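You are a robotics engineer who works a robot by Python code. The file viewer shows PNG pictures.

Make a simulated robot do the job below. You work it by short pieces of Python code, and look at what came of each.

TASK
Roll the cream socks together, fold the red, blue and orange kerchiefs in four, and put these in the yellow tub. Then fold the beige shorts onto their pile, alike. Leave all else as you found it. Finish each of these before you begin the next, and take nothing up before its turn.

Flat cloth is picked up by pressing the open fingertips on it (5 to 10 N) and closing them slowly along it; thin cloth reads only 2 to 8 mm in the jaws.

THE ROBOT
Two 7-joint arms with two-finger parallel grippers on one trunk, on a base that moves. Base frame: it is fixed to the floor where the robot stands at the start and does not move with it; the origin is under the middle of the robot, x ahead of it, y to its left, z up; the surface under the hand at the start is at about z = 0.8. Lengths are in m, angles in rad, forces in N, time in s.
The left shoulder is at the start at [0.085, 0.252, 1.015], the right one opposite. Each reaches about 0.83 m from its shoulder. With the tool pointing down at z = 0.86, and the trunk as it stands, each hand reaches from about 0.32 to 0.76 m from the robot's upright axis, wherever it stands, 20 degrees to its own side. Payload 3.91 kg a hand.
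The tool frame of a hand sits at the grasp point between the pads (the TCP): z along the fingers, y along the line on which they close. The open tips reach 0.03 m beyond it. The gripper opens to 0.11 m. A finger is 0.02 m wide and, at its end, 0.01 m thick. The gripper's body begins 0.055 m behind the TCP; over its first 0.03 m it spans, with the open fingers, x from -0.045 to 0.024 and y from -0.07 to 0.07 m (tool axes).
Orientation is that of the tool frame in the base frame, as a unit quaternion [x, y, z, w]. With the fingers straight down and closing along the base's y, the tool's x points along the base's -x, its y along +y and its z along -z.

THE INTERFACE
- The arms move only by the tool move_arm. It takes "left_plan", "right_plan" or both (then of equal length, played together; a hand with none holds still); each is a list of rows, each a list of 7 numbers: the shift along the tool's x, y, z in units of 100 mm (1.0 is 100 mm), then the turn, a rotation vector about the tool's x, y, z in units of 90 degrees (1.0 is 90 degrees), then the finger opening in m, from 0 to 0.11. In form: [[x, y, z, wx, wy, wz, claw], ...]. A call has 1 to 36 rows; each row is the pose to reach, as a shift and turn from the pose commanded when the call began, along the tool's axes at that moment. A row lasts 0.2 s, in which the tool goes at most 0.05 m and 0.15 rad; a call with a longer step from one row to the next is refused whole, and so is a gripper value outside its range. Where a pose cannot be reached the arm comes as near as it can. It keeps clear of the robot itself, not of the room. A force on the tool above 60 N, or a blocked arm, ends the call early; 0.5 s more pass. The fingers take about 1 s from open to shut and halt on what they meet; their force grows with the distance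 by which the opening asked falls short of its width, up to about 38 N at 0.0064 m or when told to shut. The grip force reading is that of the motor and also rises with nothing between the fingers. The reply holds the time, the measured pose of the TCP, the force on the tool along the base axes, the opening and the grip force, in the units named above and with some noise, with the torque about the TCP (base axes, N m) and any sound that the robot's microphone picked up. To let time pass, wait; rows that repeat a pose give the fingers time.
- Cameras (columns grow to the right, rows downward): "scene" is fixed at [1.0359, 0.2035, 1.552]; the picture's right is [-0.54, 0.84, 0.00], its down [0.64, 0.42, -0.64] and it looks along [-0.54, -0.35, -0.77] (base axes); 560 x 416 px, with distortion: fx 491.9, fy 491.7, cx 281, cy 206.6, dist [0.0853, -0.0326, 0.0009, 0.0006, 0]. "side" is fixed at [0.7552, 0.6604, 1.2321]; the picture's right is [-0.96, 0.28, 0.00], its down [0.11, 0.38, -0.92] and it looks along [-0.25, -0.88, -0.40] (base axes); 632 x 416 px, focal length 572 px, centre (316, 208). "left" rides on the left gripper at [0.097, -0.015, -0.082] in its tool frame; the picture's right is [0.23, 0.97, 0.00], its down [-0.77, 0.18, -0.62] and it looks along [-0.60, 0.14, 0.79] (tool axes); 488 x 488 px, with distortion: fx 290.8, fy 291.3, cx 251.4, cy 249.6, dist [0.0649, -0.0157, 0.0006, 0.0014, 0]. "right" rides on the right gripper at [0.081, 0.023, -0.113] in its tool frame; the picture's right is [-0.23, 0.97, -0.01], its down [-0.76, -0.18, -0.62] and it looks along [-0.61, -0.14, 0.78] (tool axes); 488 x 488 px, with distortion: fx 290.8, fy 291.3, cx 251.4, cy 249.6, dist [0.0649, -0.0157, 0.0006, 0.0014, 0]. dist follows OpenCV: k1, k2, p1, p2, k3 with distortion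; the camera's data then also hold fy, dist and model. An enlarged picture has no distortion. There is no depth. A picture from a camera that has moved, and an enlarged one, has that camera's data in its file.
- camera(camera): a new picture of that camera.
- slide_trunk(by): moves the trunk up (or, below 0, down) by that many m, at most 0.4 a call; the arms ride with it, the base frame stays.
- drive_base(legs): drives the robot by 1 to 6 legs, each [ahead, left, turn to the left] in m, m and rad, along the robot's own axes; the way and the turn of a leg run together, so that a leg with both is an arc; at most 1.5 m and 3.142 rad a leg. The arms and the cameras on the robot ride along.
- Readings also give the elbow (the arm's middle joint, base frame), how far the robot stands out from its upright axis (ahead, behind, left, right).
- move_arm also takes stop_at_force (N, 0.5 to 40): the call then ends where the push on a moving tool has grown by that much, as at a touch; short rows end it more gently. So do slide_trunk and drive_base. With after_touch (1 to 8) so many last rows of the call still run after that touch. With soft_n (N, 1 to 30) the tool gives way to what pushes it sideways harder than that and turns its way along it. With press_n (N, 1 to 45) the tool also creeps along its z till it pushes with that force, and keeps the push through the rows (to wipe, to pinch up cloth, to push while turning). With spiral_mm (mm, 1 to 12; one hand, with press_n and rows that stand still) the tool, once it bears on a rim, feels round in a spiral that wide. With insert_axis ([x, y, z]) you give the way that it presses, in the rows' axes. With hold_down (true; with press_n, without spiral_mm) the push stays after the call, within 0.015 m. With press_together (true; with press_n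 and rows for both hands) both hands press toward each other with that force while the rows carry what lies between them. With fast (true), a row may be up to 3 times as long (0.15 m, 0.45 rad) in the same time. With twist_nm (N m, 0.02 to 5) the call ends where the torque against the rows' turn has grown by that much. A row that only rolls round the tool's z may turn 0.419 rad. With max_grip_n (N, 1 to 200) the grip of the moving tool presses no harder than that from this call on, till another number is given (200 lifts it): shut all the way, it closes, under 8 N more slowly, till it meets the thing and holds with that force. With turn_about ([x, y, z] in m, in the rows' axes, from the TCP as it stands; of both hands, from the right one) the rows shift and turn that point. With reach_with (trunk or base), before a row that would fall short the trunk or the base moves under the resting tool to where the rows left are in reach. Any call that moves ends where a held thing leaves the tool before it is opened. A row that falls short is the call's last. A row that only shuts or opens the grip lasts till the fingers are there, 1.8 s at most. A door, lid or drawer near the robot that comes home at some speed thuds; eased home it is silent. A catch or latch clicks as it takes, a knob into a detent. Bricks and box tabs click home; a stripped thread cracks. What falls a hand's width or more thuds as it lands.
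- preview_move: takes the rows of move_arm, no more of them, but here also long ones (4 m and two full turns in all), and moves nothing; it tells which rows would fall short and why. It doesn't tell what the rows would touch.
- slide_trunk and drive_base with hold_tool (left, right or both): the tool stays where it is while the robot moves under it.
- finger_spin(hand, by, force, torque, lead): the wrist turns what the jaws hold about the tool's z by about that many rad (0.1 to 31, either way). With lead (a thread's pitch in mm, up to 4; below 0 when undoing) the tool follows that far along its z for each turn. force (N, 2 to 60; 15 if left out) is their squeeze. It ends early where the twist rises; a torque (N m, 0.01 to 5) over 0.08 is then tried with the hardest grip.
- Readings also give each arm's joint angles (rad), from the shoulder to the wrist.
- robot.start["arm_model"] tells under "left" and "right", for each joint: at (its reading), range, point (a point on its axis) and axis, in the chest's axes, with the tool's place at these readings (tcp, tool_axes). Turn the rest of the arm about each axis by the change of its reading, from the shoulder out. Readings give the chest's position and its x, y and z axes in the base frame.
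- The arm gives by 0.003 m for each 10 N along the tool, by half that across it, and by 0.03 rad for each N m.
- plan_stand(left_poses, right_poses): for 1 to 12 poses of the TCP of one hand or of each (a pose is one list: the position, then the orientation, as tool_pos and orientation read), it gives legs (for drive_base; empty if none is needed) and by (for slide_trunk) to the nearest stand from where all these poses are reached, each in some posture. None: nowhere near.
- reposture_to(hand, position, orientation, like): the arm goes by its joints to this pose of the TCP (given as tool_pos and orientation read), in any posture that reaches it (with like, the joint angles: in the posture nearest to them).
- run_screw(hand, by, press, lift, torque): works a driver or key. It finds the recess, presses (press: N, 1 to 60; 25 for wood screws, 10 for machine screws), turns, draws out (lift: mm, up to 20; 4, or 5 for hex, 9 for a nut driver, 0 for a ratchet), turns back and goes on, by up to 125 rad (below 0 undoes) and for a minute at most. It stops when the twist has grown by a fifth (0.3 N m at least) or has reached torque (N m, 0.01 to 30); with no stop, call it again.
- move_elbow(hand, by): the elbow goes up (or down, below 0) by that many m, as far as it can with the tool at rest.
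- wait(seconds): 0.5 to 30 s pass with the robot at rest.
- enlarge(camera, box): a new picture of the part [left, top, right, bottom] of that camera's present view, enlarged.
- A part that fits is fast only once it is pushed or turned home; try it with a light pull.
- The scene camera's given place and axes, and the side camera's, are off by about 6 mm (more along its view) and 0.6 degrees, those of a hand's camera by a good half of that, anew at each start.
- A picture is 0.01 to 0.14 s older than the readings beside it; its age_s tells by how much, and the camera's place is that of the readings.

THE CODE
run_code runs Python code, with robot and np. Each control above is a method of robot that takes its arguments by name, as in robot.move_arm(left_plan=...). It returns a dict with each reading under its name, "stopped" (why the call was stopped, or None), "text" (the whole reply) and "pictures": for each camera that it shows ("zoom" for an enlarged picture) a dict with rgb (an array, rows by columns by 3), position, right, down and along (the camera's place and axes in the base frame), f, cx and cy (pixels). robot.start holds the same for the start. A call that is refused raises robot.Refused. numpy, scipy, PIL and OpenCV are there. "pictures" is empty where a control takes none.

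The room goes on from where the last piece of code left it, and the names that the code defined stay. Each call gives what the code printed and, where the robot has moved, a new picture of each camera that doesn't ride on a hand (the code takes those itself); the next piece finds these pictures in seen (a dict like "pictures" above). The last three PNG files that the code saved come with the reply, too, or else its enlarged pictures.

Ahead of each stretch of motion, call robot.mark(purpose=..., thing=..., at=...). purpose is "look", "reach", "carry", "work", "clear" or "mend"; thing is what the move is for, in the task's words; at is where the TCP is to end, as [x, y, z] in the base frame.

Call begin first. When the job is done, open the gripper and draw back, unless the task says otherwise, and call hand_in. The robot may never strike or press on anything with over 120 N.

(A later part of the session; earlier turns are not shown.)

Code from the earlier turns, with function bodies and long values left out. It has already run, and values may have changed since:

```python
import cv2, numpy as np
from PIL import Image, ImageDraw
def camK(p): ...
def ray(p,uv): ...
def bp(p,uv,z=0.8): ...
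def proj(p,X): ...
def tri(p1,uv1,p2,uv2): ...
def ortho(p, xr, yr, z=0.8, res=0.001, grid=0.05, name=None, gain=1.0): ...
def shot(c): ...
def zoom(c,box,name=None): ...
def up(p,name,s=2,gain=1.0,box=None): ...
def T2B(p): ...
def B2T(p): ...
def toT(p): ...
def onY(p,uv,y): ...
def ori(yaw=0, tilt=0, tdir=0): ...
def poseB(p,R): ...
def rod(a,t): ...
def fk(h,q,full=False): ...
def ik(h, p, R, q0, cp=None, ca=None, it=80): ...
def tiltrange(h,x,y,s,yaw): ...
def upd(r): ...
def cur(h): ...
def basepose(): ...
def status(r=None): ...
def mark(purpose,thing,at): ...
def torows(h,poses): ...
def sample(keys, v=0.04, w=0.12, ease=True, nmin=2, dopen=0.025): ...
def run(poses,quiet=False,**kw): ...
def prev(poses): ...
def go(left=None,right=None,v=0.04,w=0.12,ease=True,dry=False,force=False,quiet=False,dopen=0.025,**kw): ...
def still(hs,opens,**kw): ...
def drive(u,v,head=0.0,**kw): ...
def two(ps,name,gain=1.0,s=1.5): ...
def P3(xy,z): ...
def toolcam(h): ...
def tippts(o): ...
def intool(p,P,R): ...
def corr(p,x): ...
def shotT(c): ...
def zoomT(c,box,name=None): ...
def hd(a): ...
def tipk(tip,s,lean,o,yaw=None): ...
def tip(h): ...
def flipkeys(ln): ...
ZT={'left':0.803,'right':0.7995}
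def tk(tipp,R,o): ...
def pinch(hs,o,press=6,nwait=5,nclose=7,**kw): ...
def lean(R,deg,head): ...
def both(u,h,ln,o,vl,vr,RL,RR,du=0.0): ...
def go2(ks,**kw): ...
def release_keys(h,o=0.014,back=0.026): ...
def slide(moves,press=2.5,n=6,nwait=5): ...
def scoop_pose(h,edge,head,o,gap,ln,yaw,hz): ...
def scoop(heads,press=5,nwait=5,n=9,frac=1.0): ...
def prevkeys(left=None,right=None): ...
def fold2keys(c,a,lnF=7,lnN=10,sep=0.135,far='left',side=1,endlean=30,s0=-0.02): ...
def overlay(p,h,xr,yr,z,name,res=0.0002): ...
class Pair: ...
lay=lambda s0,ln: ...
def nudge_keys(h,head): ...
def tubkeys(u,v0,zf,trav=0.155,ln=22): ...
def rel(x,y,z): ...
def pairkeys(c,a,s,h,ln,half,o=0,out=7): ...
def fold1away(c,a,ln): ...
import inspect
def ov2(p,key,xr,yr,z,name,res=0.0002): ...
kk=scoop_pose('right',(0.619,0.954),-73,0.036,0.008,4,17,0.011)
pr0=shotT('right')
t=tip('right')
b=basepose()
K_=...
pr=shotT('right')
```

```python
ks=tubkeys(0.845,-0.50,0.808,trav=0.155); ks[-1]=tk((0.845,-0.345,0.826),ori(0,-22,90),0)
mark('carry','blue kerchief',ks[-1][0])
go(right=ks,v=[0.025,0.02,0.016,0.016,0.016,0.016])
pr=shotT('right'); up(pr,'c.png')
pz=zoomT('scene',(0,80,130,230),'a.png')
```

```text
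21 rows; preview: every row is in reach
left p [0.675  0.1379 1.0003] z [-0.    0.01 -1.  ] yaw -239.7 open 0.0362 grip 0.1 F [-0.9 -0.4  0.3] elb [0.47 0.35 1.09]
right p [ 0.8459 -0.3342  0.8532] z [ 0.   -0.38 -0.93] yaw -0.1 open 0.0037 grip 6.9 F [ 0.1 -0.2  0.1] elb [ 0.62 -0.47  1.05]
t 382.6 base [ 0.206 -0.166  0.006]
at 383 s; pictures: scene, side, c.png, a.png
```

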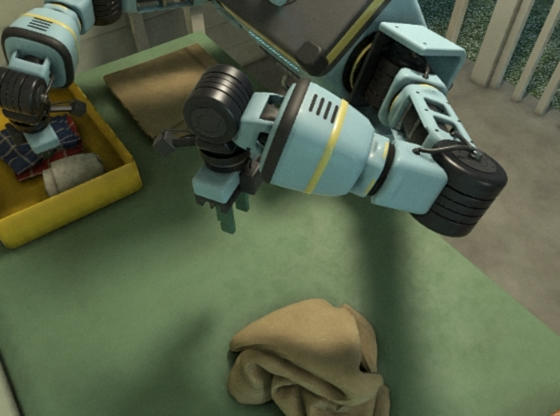

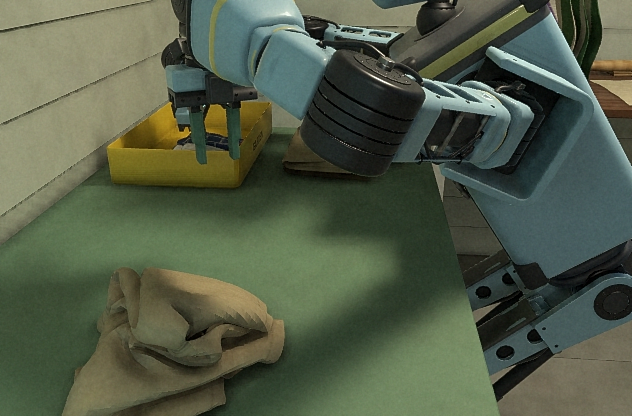

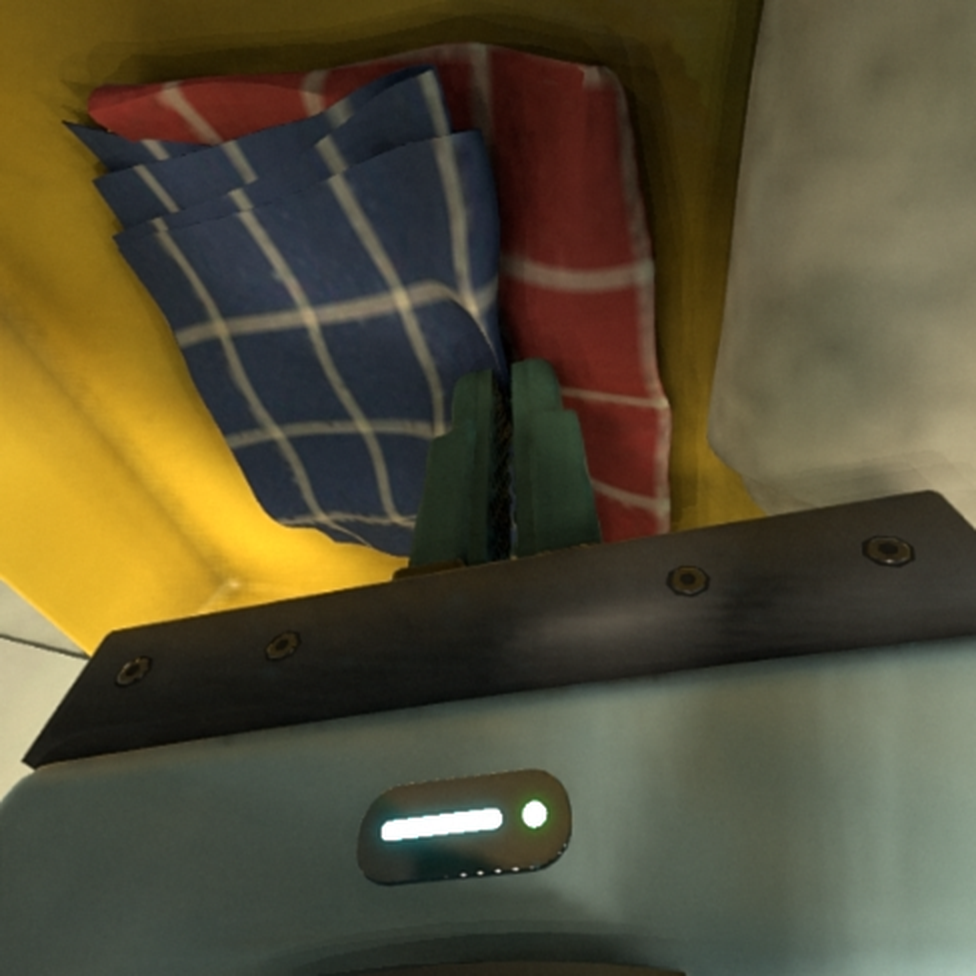

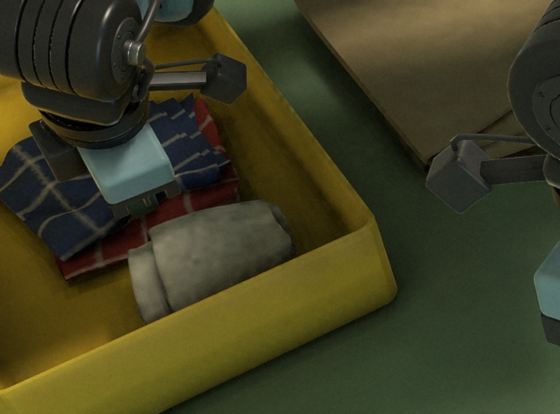

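```python
t=tip('right'); R0=cur('right')[1]
ks=[tk(t+[0,0.012,0.003],ori(0,-20,90),0.028),tk(t+[0,0.028,0.018],ori(0,-14,90),0.032),tk(t+[-0.005,0.02,0.06],ori(0,-5,90),0.034),tk((0.83,-0.36,0.945),ori(0),0.036)]
mark('clear','blue kerchief',ks[-1][0])
go(right=ks,v=[0.012,0.02,0.03,0.035])
pr=shotT('right'); up(pr,'c.png')
pz=zoomT('scene',(0,80,130,230),'a.png'); pz2=zoomT('side',(120,90,280,190),'b.png')
```

```text
8 rows; preview: every row is in reach
left p [0.675  0.138  1.0002] z [-0.    0.01 -1.  ] yaw -239.7 open 0.0362 grip 0.1 F [-0.8 -0.1  0.3] elb [0.47 0.35 1.09]
right p [ 0.8305 -0.3597  0.9759] z [-0.    0.01 -1.  ] yaw 0.1 open 0.0357 grip 0.0 F [ 0.1  0.1 -0.5] elb [ 0.59 -0.54  1.09]
t 384.5 base [ 0.206 -0.166  0.006]
at 385 s; pictures: scene, side, c.png, a.png, b.png
```

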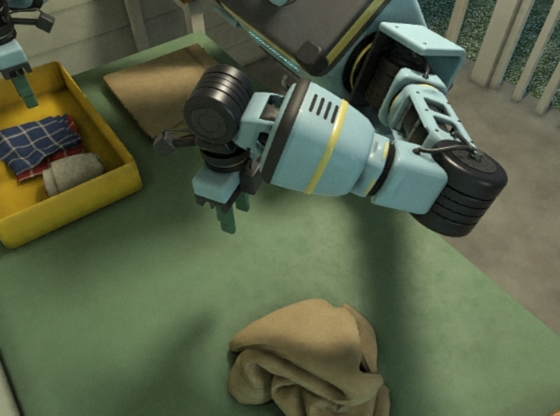

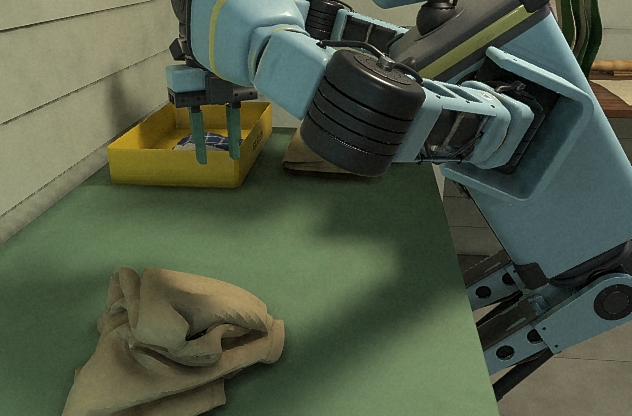

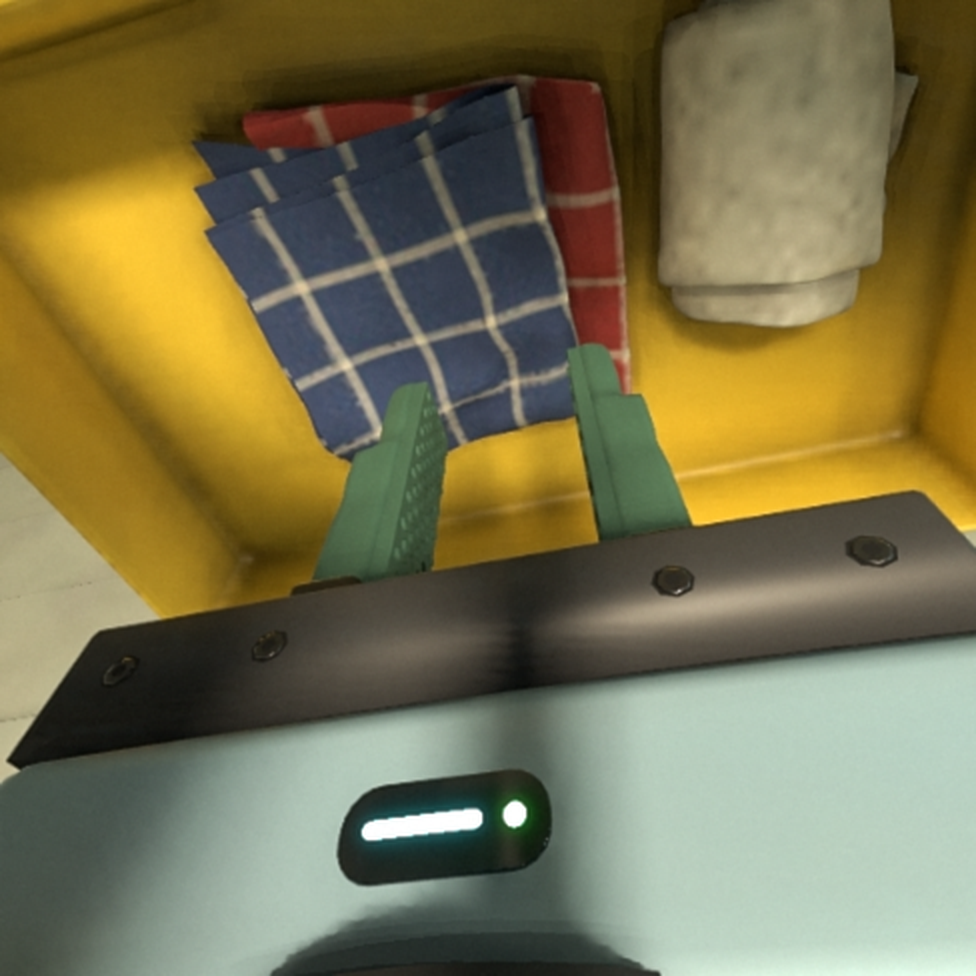

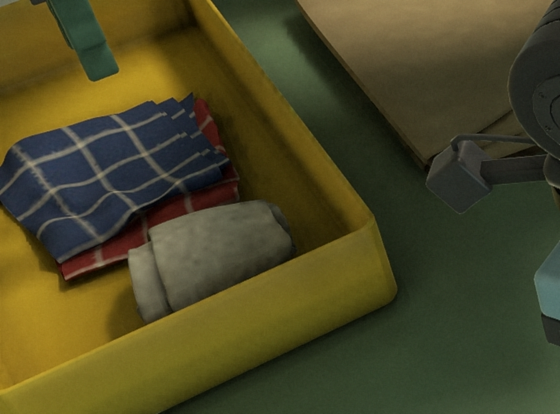

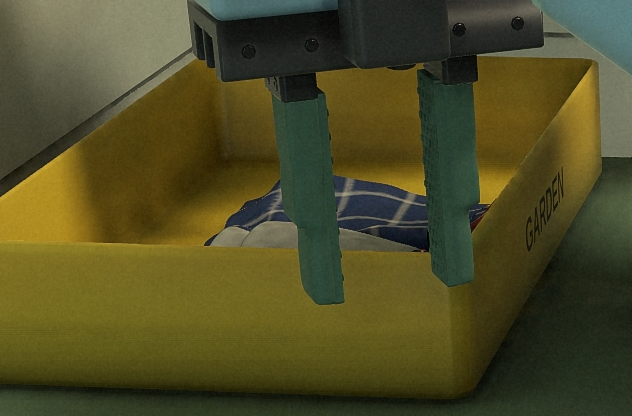

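```python
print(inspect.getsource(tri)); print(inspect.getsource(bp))
# stripe crossings: right cam (2x upscaled coords) vs scene zoom
pairs=[((303,288),(128,125)),((381,262),(152,152)),((461,236),(166,178)),((347,362),(72,138)),((420,338),(95,172)),((490,320),(113,208)),((380,432),(22,150)),((445,410),(50,187)),((514,384),(85,228))]
for a_,b_ in pairs:
    print(tri([(pr,(a_[0]/2,a_[1]/2)),(pz,b_)]))
```

```text
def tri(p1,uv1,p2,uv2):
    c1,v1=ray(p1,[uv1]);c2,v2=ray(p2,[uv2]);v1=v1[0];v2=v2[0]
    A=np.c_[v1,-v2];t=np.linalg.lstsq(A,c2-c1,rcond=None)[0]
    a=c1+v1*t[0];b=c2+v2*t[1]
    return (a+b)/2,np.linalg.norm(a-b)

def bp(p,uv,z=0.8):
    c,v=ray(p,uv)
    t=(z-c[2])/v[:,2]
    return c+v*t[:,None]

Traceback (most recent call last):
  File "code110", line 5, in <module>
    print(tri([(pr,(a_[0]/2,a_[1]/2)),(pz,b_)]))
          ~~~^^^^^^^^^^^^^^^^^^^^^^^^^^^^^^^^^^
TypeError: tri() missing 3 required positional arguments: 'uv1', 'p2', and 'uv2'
at 385 s; pictures: none, as the robot has not moved
```

```python
for a_,b_ in pairs:
    P,e=tri(pr,(a_[0]/2,a_[1]/2),pz,b_); print(P.round(3),round(e,4))
```

```text
[ 0.825 -0.455  0.805] 0.0055
[ 0.821 -0.415  0.802] 0.0082
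[ 0.821 -0.376  0.802] 0.0038
[ 0.864 -0.448  0.816] 0.0025
[ 0.863 -0.409  0.807] 0.0001
[ 0.865 -0.374  0.797] 0.0016
[ 0.901 -0.443  0.825] 0.0023
[ 0.899 -0.406  0.814] 0.0048
[ 0.895 -0.366  0.799] 0.0141
at 385 s; pictures: none, as the robot has not moved
```

```python
ortho(pr,(0.74,0.97),(-0.55,-0.28),z=0.81,res=0.0004,grid=0.02,name='a.png',gain=1.4)
ortho(pz,(0.74,0.97),(-0.55,-0.28),z=0.81,res=0.0004,grid=0.02,name='b.png',gain=1.6)
print(bp(pr,np.array([(193,141),(196,190),(205,232),(520,88),(535,118)])/2,0.81).round(3))
```

```text
[[ 0.764 -0.471  0.81 ]
 [ 0.779 -0.48   0.81 ]
 [ 0.795 -0.485  0.81 ]
 [ 0.776 -0.339  0.81 ]
 [ 0.786 -0.336  0.81 ]]
at 385 s; pictures: a.png, b.png
```

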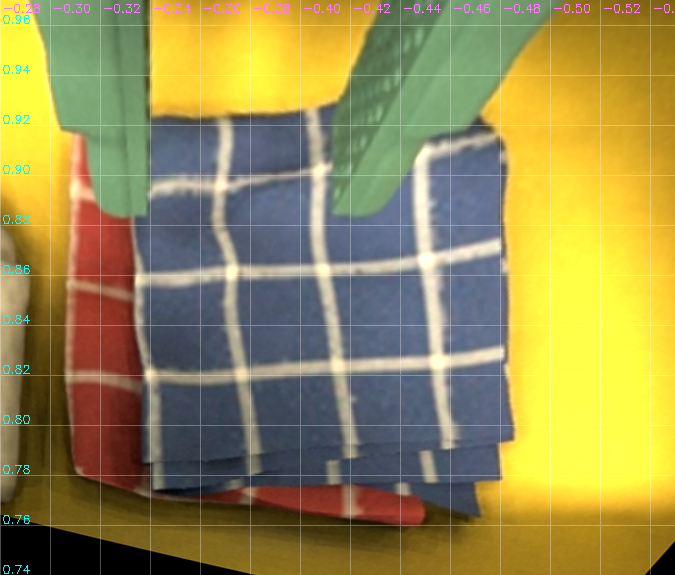

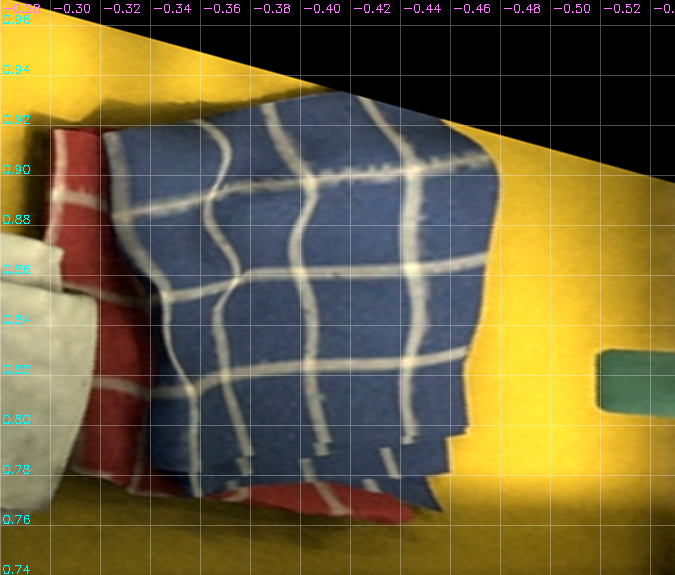

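```python
mark('work','blue kerchief',(0.888,-0.445,0.843))
ks=[tk((0.882,-0.44,0.875),ori(0,3,0),0.036),tk((0.888,-0.445,0.835),ori(0,4,0),0.036),tk((0.886,-0.445,0.812),ori(0,4,0),0.036)]
go(right=ks,v=[0.035,0.02,0.012])
mark('clear','blue kerchief',(0.80,-0.42,0.99))
go(right=[tk((0.884,-0.445,0.85),ori(0,3,0),0.036),tk((0.86,-0.435,0.92),ori(0,1,0),0.036),tk((0.81,-0.42,0.96),ori(0),0.036)],v=[0.025,0.04,0.04])
pr=shotT('right'); pz=zoomT('scene',(0,80,130,230),'b.png')
ortho(pr,(0.74,0.97),(-0.55,-0.28),z=0.81,res=0.0004,grid=0.02,name='a.png',gain=1.4)
pz2=zoomT('side',(120,90,280,190),'c.png')
```

```text
9 rows; preview: every row is in reach
left p [0.6751 0.138  1.0002] z [-0.    0.01 -1.  ] yaw -239.7 open 0.0362 grip 0.0 F [-0.7 -0.3  0.3] elb [0.47 0.35 1.1 ]
right p [ 0.8838 -0.4459  0.8422] z [ 0.07 -0.01 -1.  ] yaw -0.2 open 0.0357 grip 0.0 F [ 0.   0.5 -0.3] elb [ 0.59 -0.57  1.03]
t 386.7 base [ 0.206 -0.166  0.006]
7 rows; preview: every row is in reach
left p [0.6751 0.138  1.0002] z [-0.    0.01 -1.  ] yaw -239.7 open 0.0362 grip 0.2 F [-0.5 -0.3  0.3] elb [0.47 0.35 1.1 ]
right p [ 0.8097 -0.4202  0.9899] z [ 0. -0. -1.] yaw -0.1 open 0.0357 grip 0.0 F [-0.1  0.6 -0.2] elb [ 0.57 -0.59  1.09]
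t 388.7 base [ 0.206 -0.166  0.006]
at 389 s; pictures: scene, side, b.png, a.png, c.png
```

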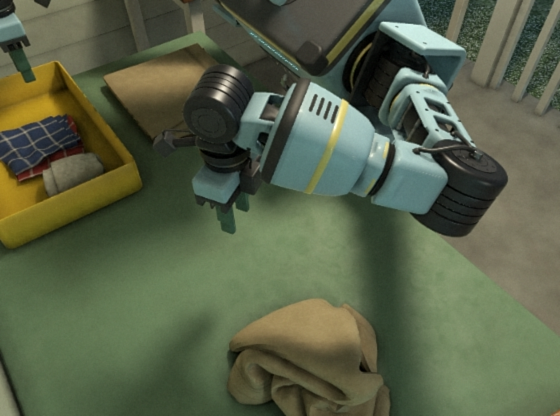

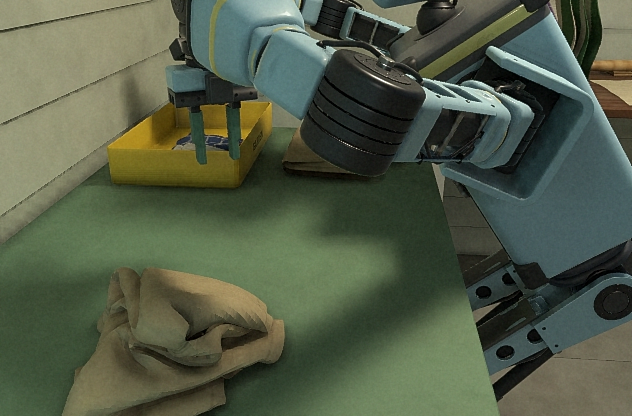

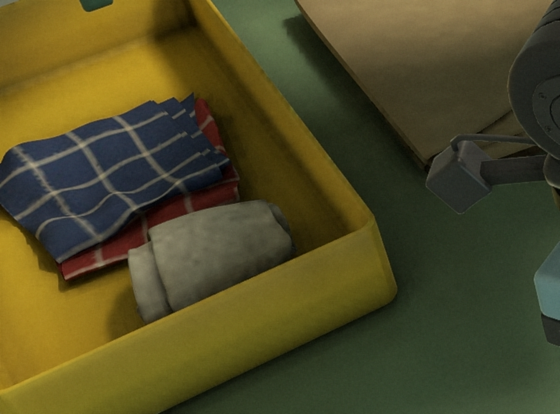

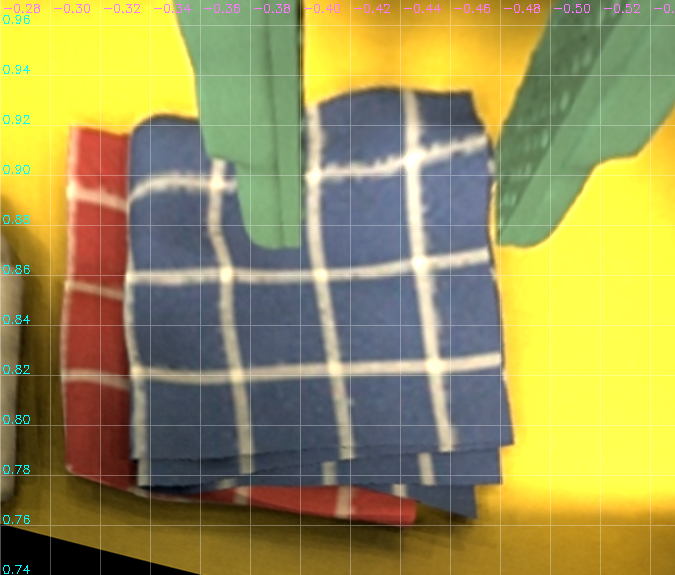

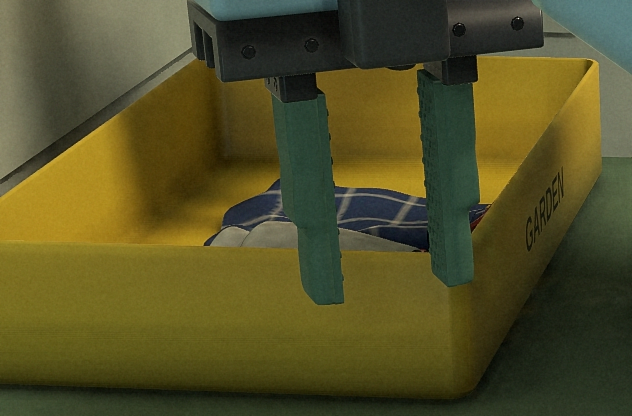

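```python
mark('reach','orange kerchief',(0.67,0.49,0.99))
drive(0.06,0.755)
pl=shotT('left'); pr=shotT('right'); two([pl,pr],'c.png')
```

```text
left p [0.4965 1.0973 1.0003] z [-0.    0.01 -1.  ] yaw -237.4 open 0.0362 grip 0.0 F [-1.1 -0.4  0.6] elb [0.29 1.3  1.1 ]
right p [0.6536 0.5447 0.9898] z [ 0.  0. -1.] yaw 2.2 open 0.0357 grip 0.0 F [ 0.   0.5 -0.1] elb [0.42 0.37 1.09]
t 397.4 base [0.037 0.773 0.045]
at 397 s; pictures: scene, side, c.png
```

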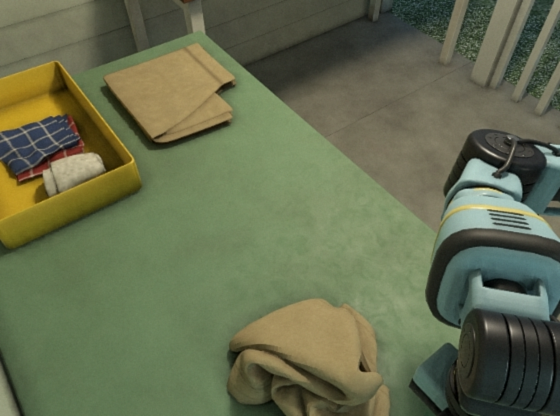

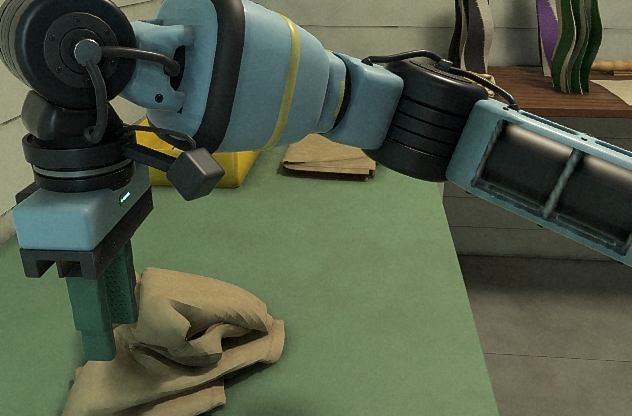

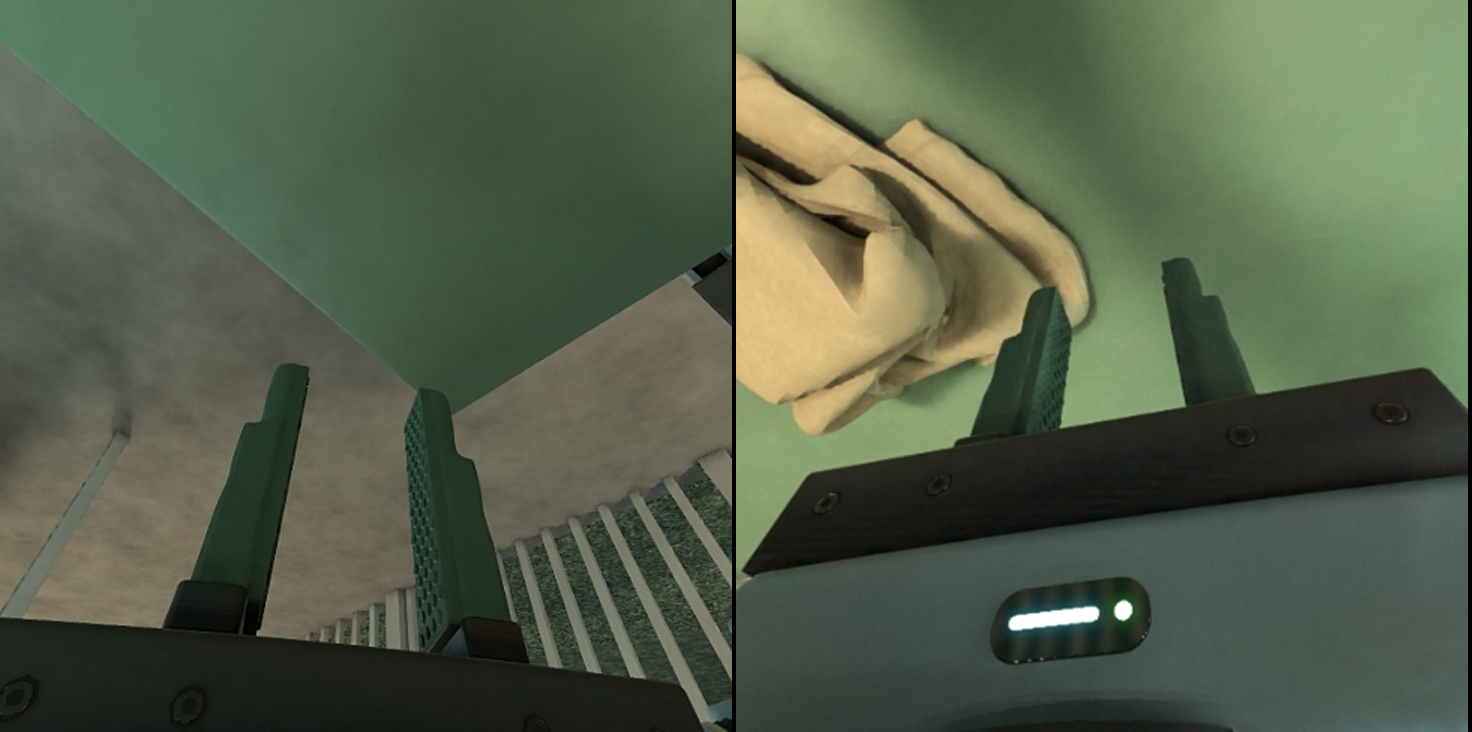

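```python
kR=tk((0.455,0.635,0.925),ori(0,-4,0),0.04); kL=tk((0.44,0.89,0.93),ori(40),0.04)
mark('reach','orange kerchief',kR[0])
go(left=[kL],right=[kR],v=0.035,w=0.14)
pl=shotT('left'); pr=shotT('right'); two([pl,pr],'c.png')
ortho(pr,(0.33,0.62),(0.52,0.82),z=0.81,res=0.0003,grid=0.02,name='a.png',gain=1.3)
```

```text
12 rows; preview: every row is in reach
left p [0.4402 0.8903 0.9597] z [-0.  0. -1.] yaw 39.8 open 0.0393 grip 0.1 F [-0.6 -0.1  0.2] elb [0.39 1.19 1.1 ]
right p [0.4571 0.6352 0.955 ] z [-0.07 -0.   -1.  ] yaw -0.2 open 0.0398 grip 0.0 F [ 0.2  0.4 -0.2] elb [0.4  0.34 1.1 ]
t 400.3 base [0.037 0.773 0.045]
at 400 s; pictures: scene, side, c.png, a.png
```

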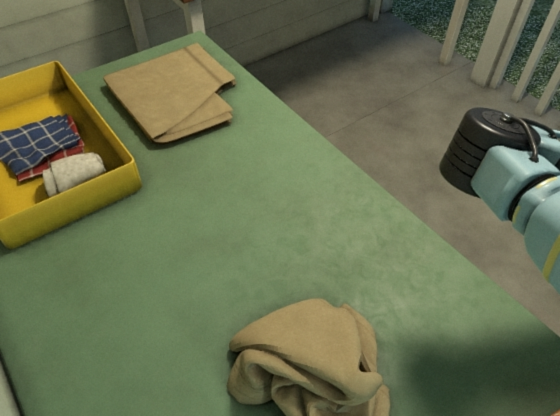

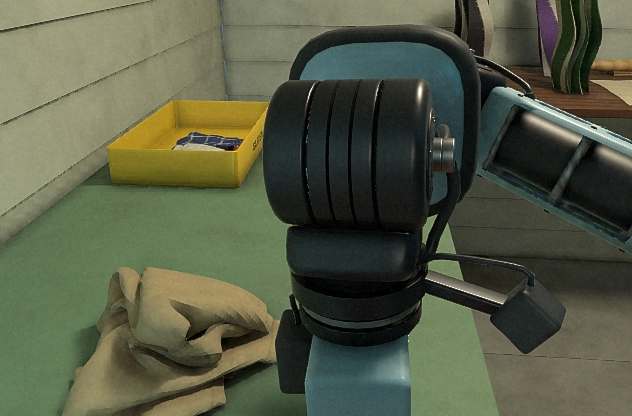

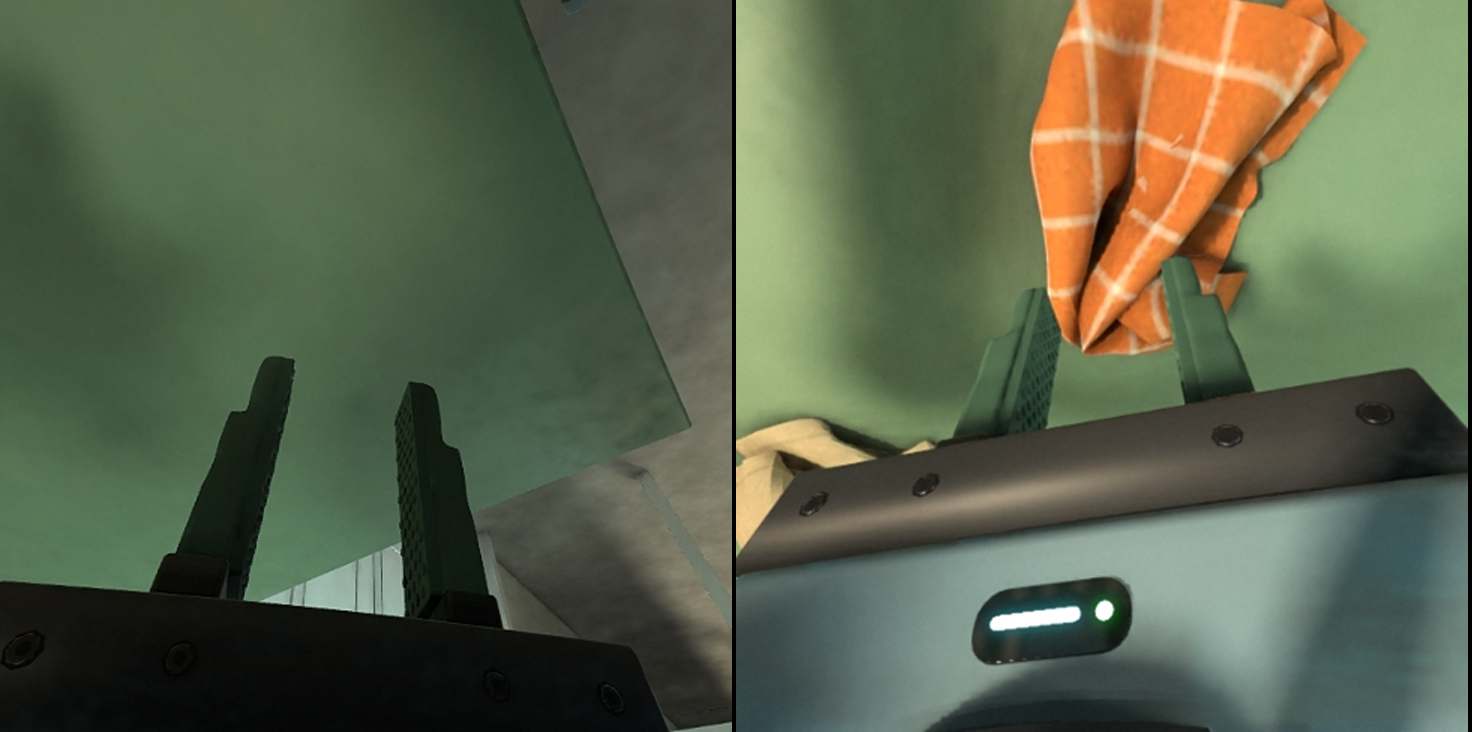

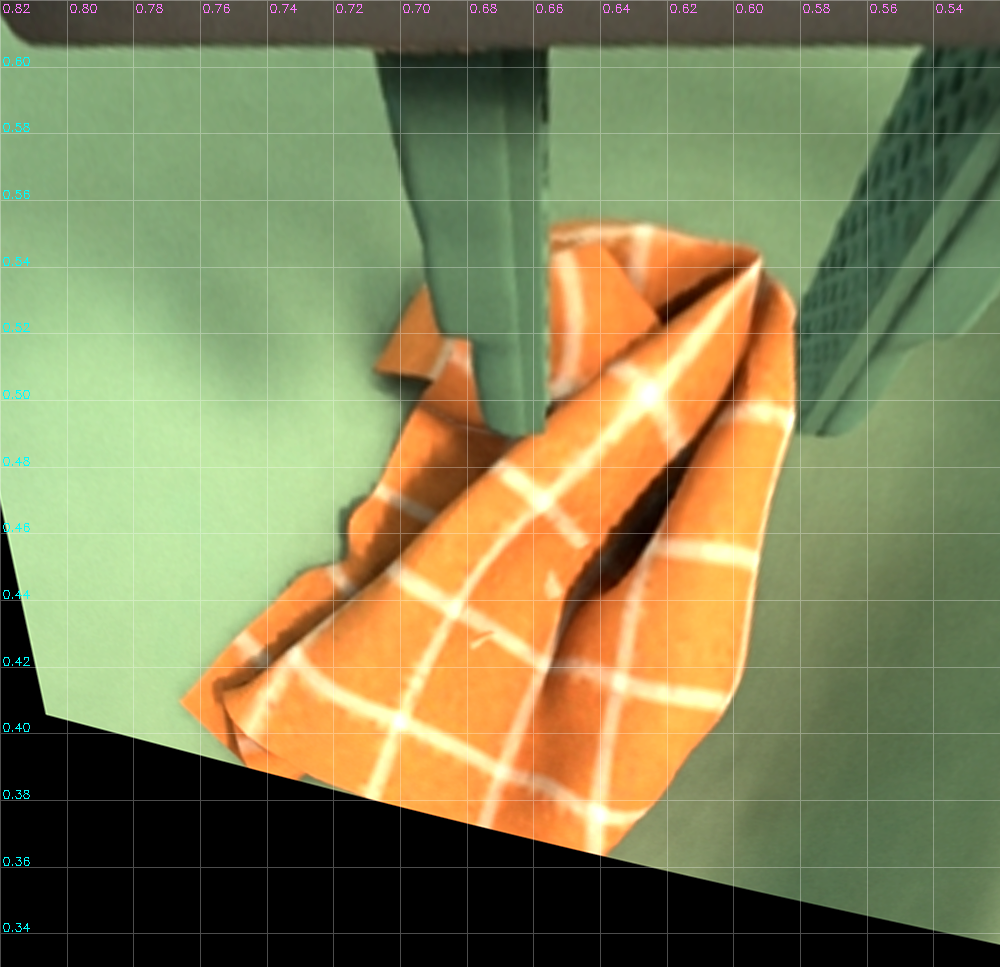

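```python
z1=zoomT('right',(290,0,440,150),'a.png'); z2=zoomT('right',(230,110,380,260),'b.png')
for n in ('a.png','b.png'):
    im=Image.open(n); print(im.size); im.resize((im.size[0]*2,im.size[1]*2),Image.LANCZOS).save(n)
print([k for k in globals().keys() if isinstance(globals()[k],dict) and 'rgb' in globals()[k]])
```

```text
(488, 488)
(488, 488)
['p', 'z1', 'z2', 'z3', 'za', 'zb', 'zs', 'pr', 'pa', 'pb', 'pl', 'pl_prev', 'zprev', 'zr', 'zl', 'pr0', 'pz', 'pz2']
at 400 s; pictures: a.png, b.png
```

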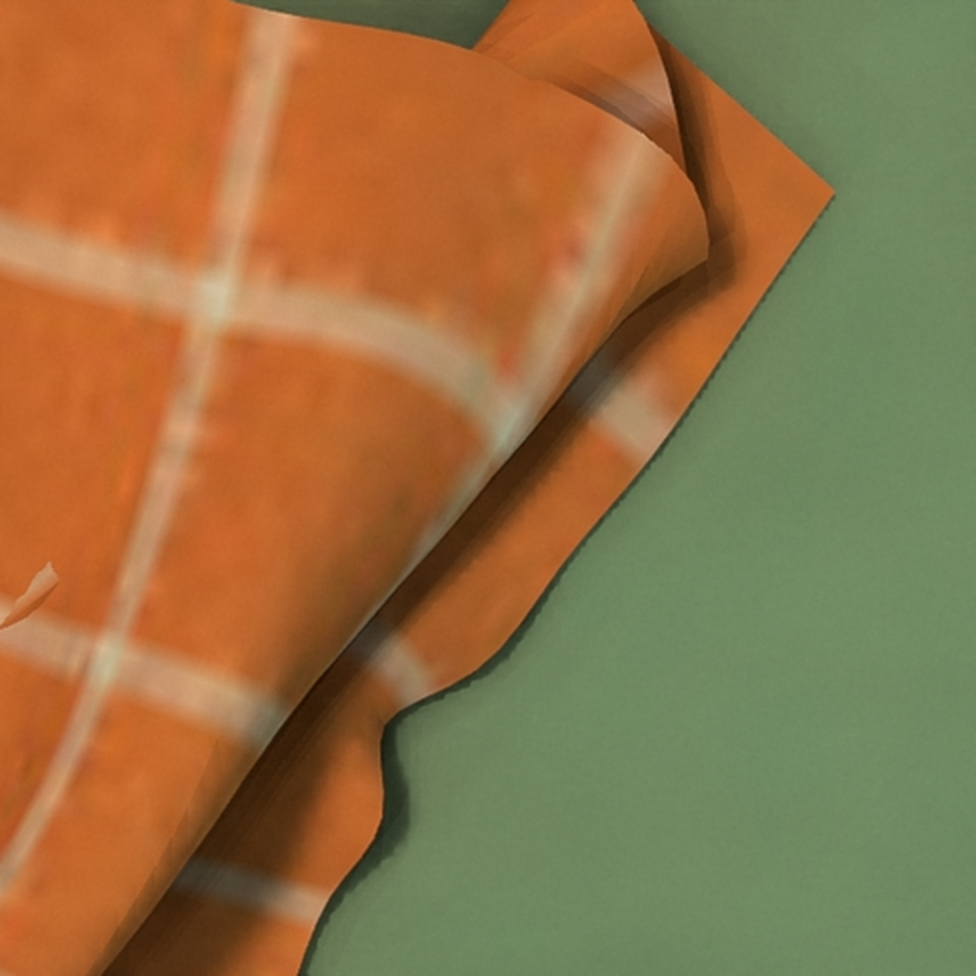

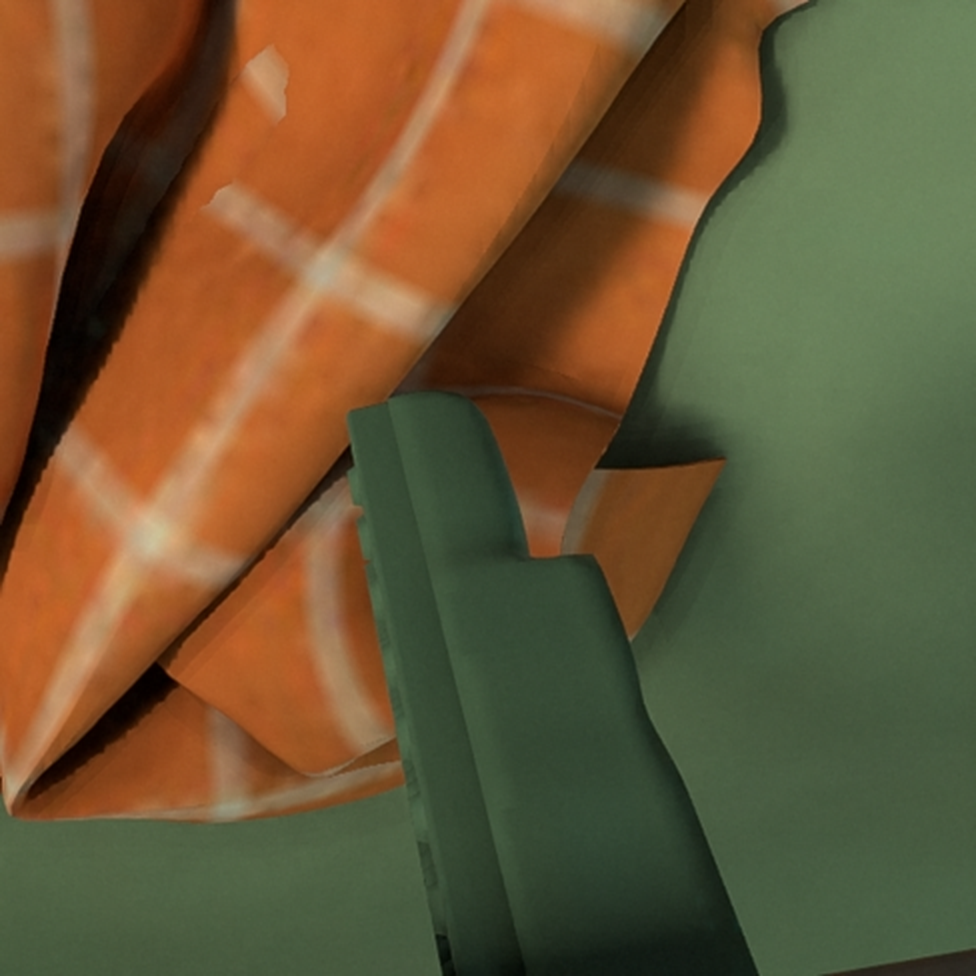

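```python
A=np.array([0.411,0.769,0]); cA=A+0.027*hd(-44)+0.003*hd(226)
kL=tk(P3(cA,ZT['left']+0.012),ori(46),0.03); kR=tk((0.53,0.585,0.90),ori(15),0.036)
mark('reach','orange kerchief',kL[0])
go(left=[tk(P3(cA+0.02*hd(60),0.87),ori(45),0.032),kL],right=[tk((0.515,0.595,0.91),ori(12),0.037),kR],v=[0.035,0.022])
pl=shotT('left'); pr=shotT('right'); two([pl,pr],'c.png')
overlay(pl,'left',(0.37,0.50),(0.67,0.81),0.802,'a.png')
z2=zoomT('right',(250,130,470,350),'b.png'); im=Image.open('b.png'); im.resize((976,976),Image.LANCZOS).save('b.png')
```

```text
9 rows; preview: every row is in reach
left p [0.4288 0.7476 0.8453] z [ 0. -0. -1.] yaw 46.1 open 0.0302 grip 0.0 F [-0.5 -0.1  0.3] elb [0.44 1.06 1.05]
right p [0.5301 0.585  0.9303] z [-0.  0. -1.] yaw 14.9 open 0.0367 grip 0.0 F [-1.   0.6  0.4] elb [0.39 0.32 1.08]
t 402.5 base [0.037 0.773 0.045]
at 403 s; pictures: scene, side, c.png, a.png, b.png
```

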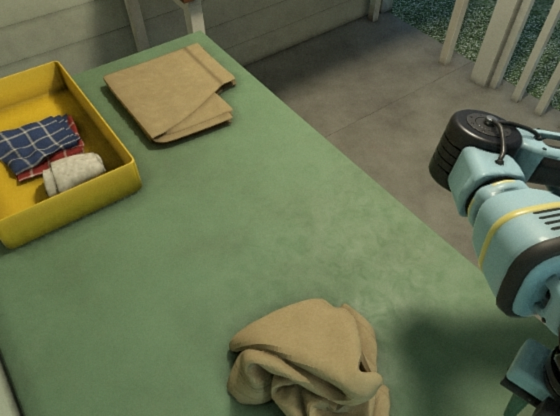

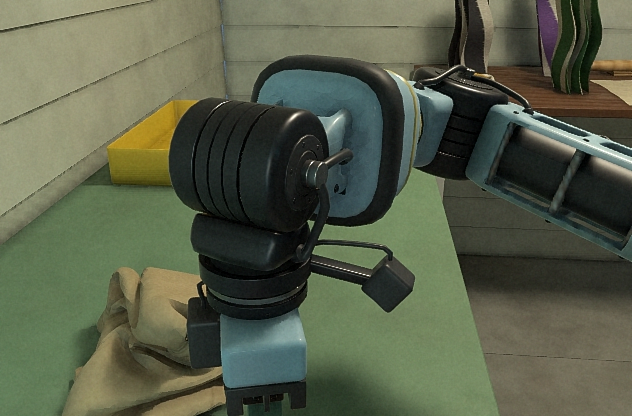

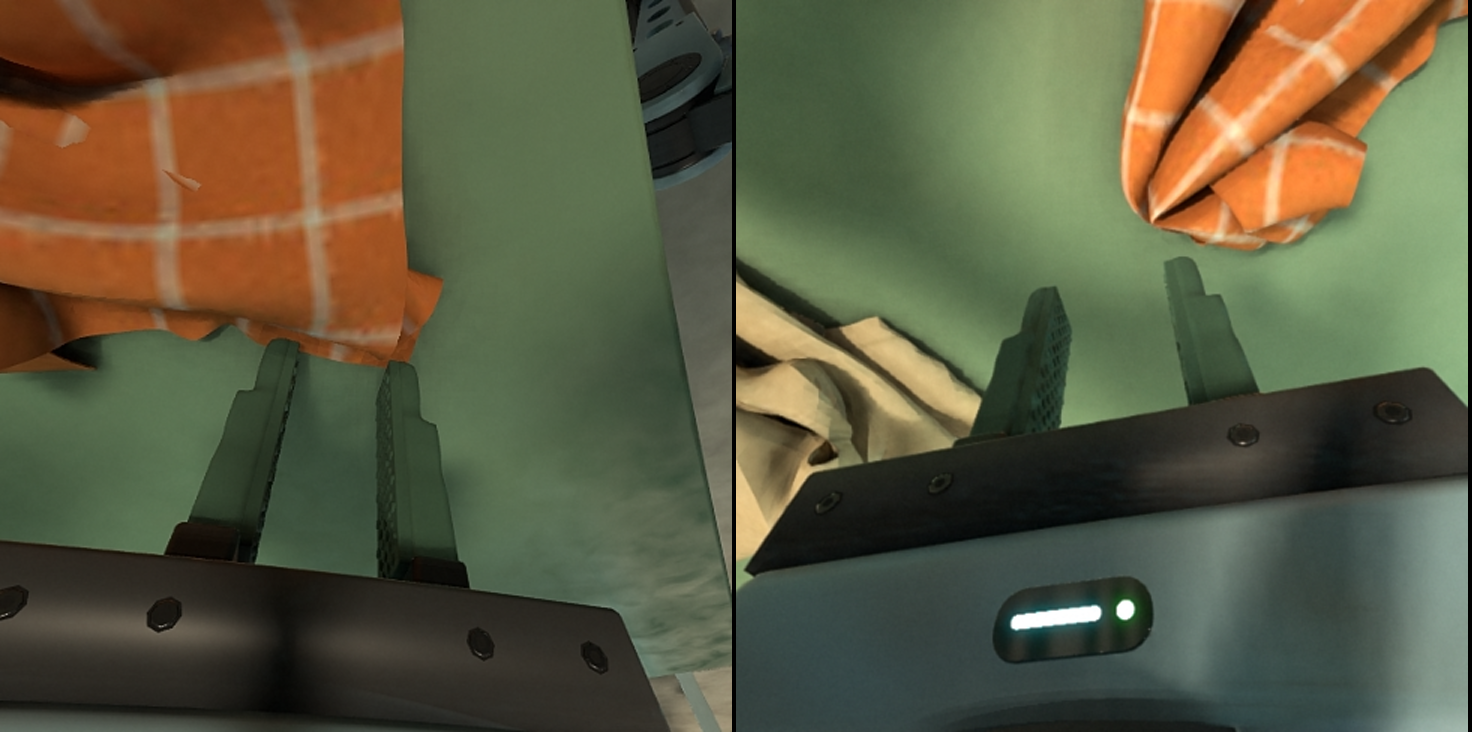

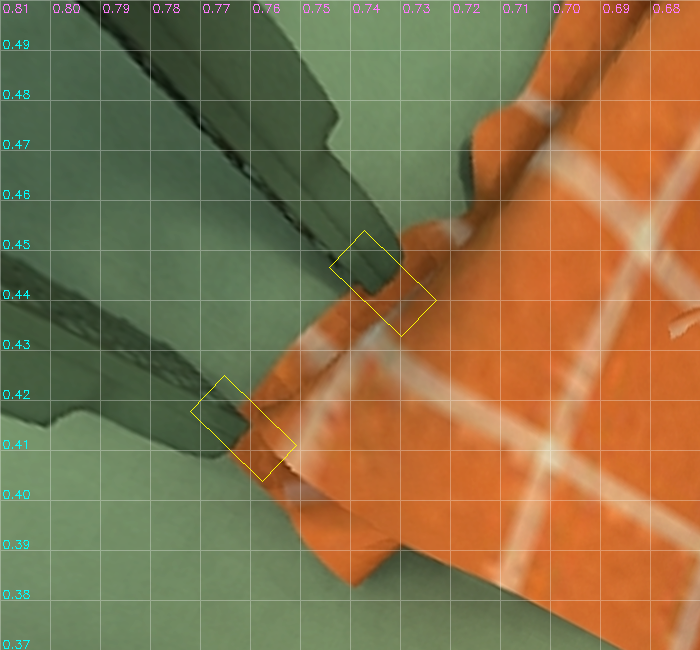

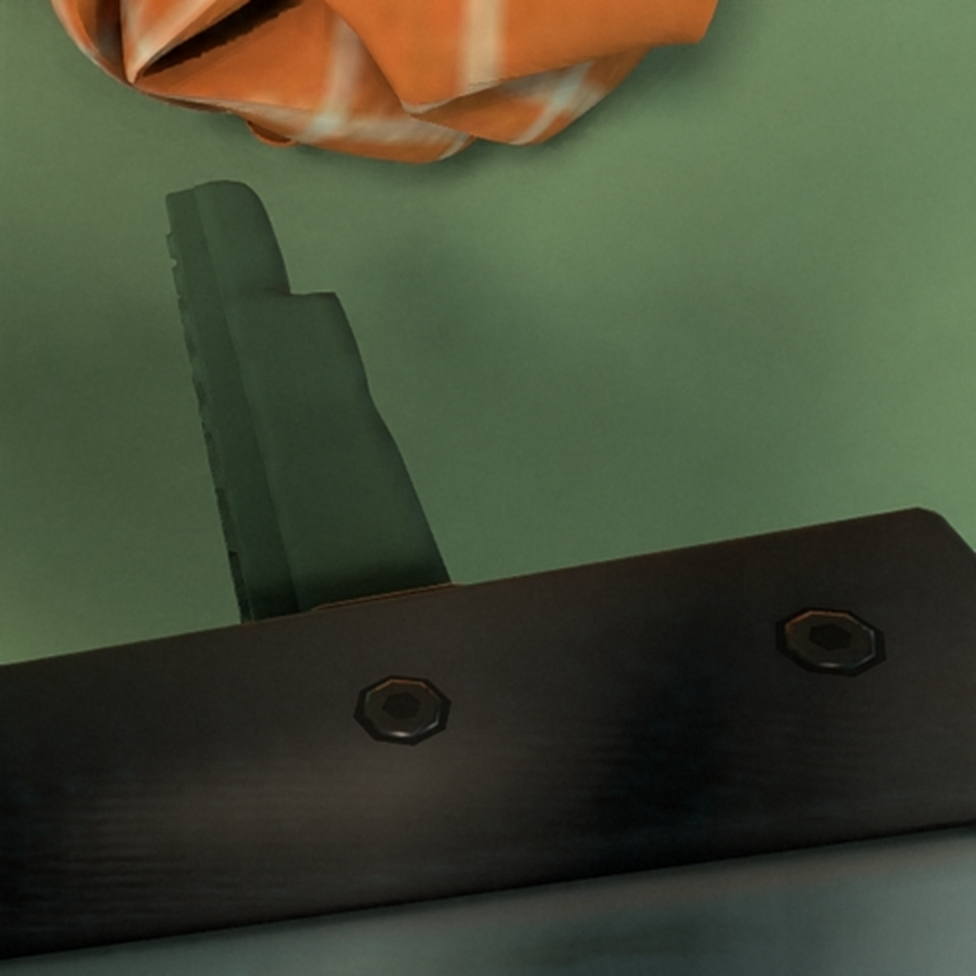

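```python
mark('reach','orange kerchief',cur('left')[0]-[0,0,0.012])
r=pinch(['left'],0.03,press=6,nwait=5,nclose=6)
pl=shotT('left'); z1=zoomT('left',(130,130,330,330),'a.png'); z2=zoomT('right',(250,20,470,240),'b.png'); two([z1,z2],'c.png')
```

```text
left p [0.4296 0.7479 0.8341] z [-0. -0. -1.] yaw 45.9 open 0.0013 grip 37.9 F [-0.6  0.3  5.1] elb [0.44 1.06 1.04]
right p [0.5297 0.5853 0.9304] z [-0.  0. -1.] yaw 14.9 open 0.0367 grip 0.0 F [-0.8  0.6  0.2] elb [0.39 0.32 1.08]
t 406.5 base [0.037 0.773 0.045]
at 407 s; pictures: scene, side, a.png, b.png, c.png
```

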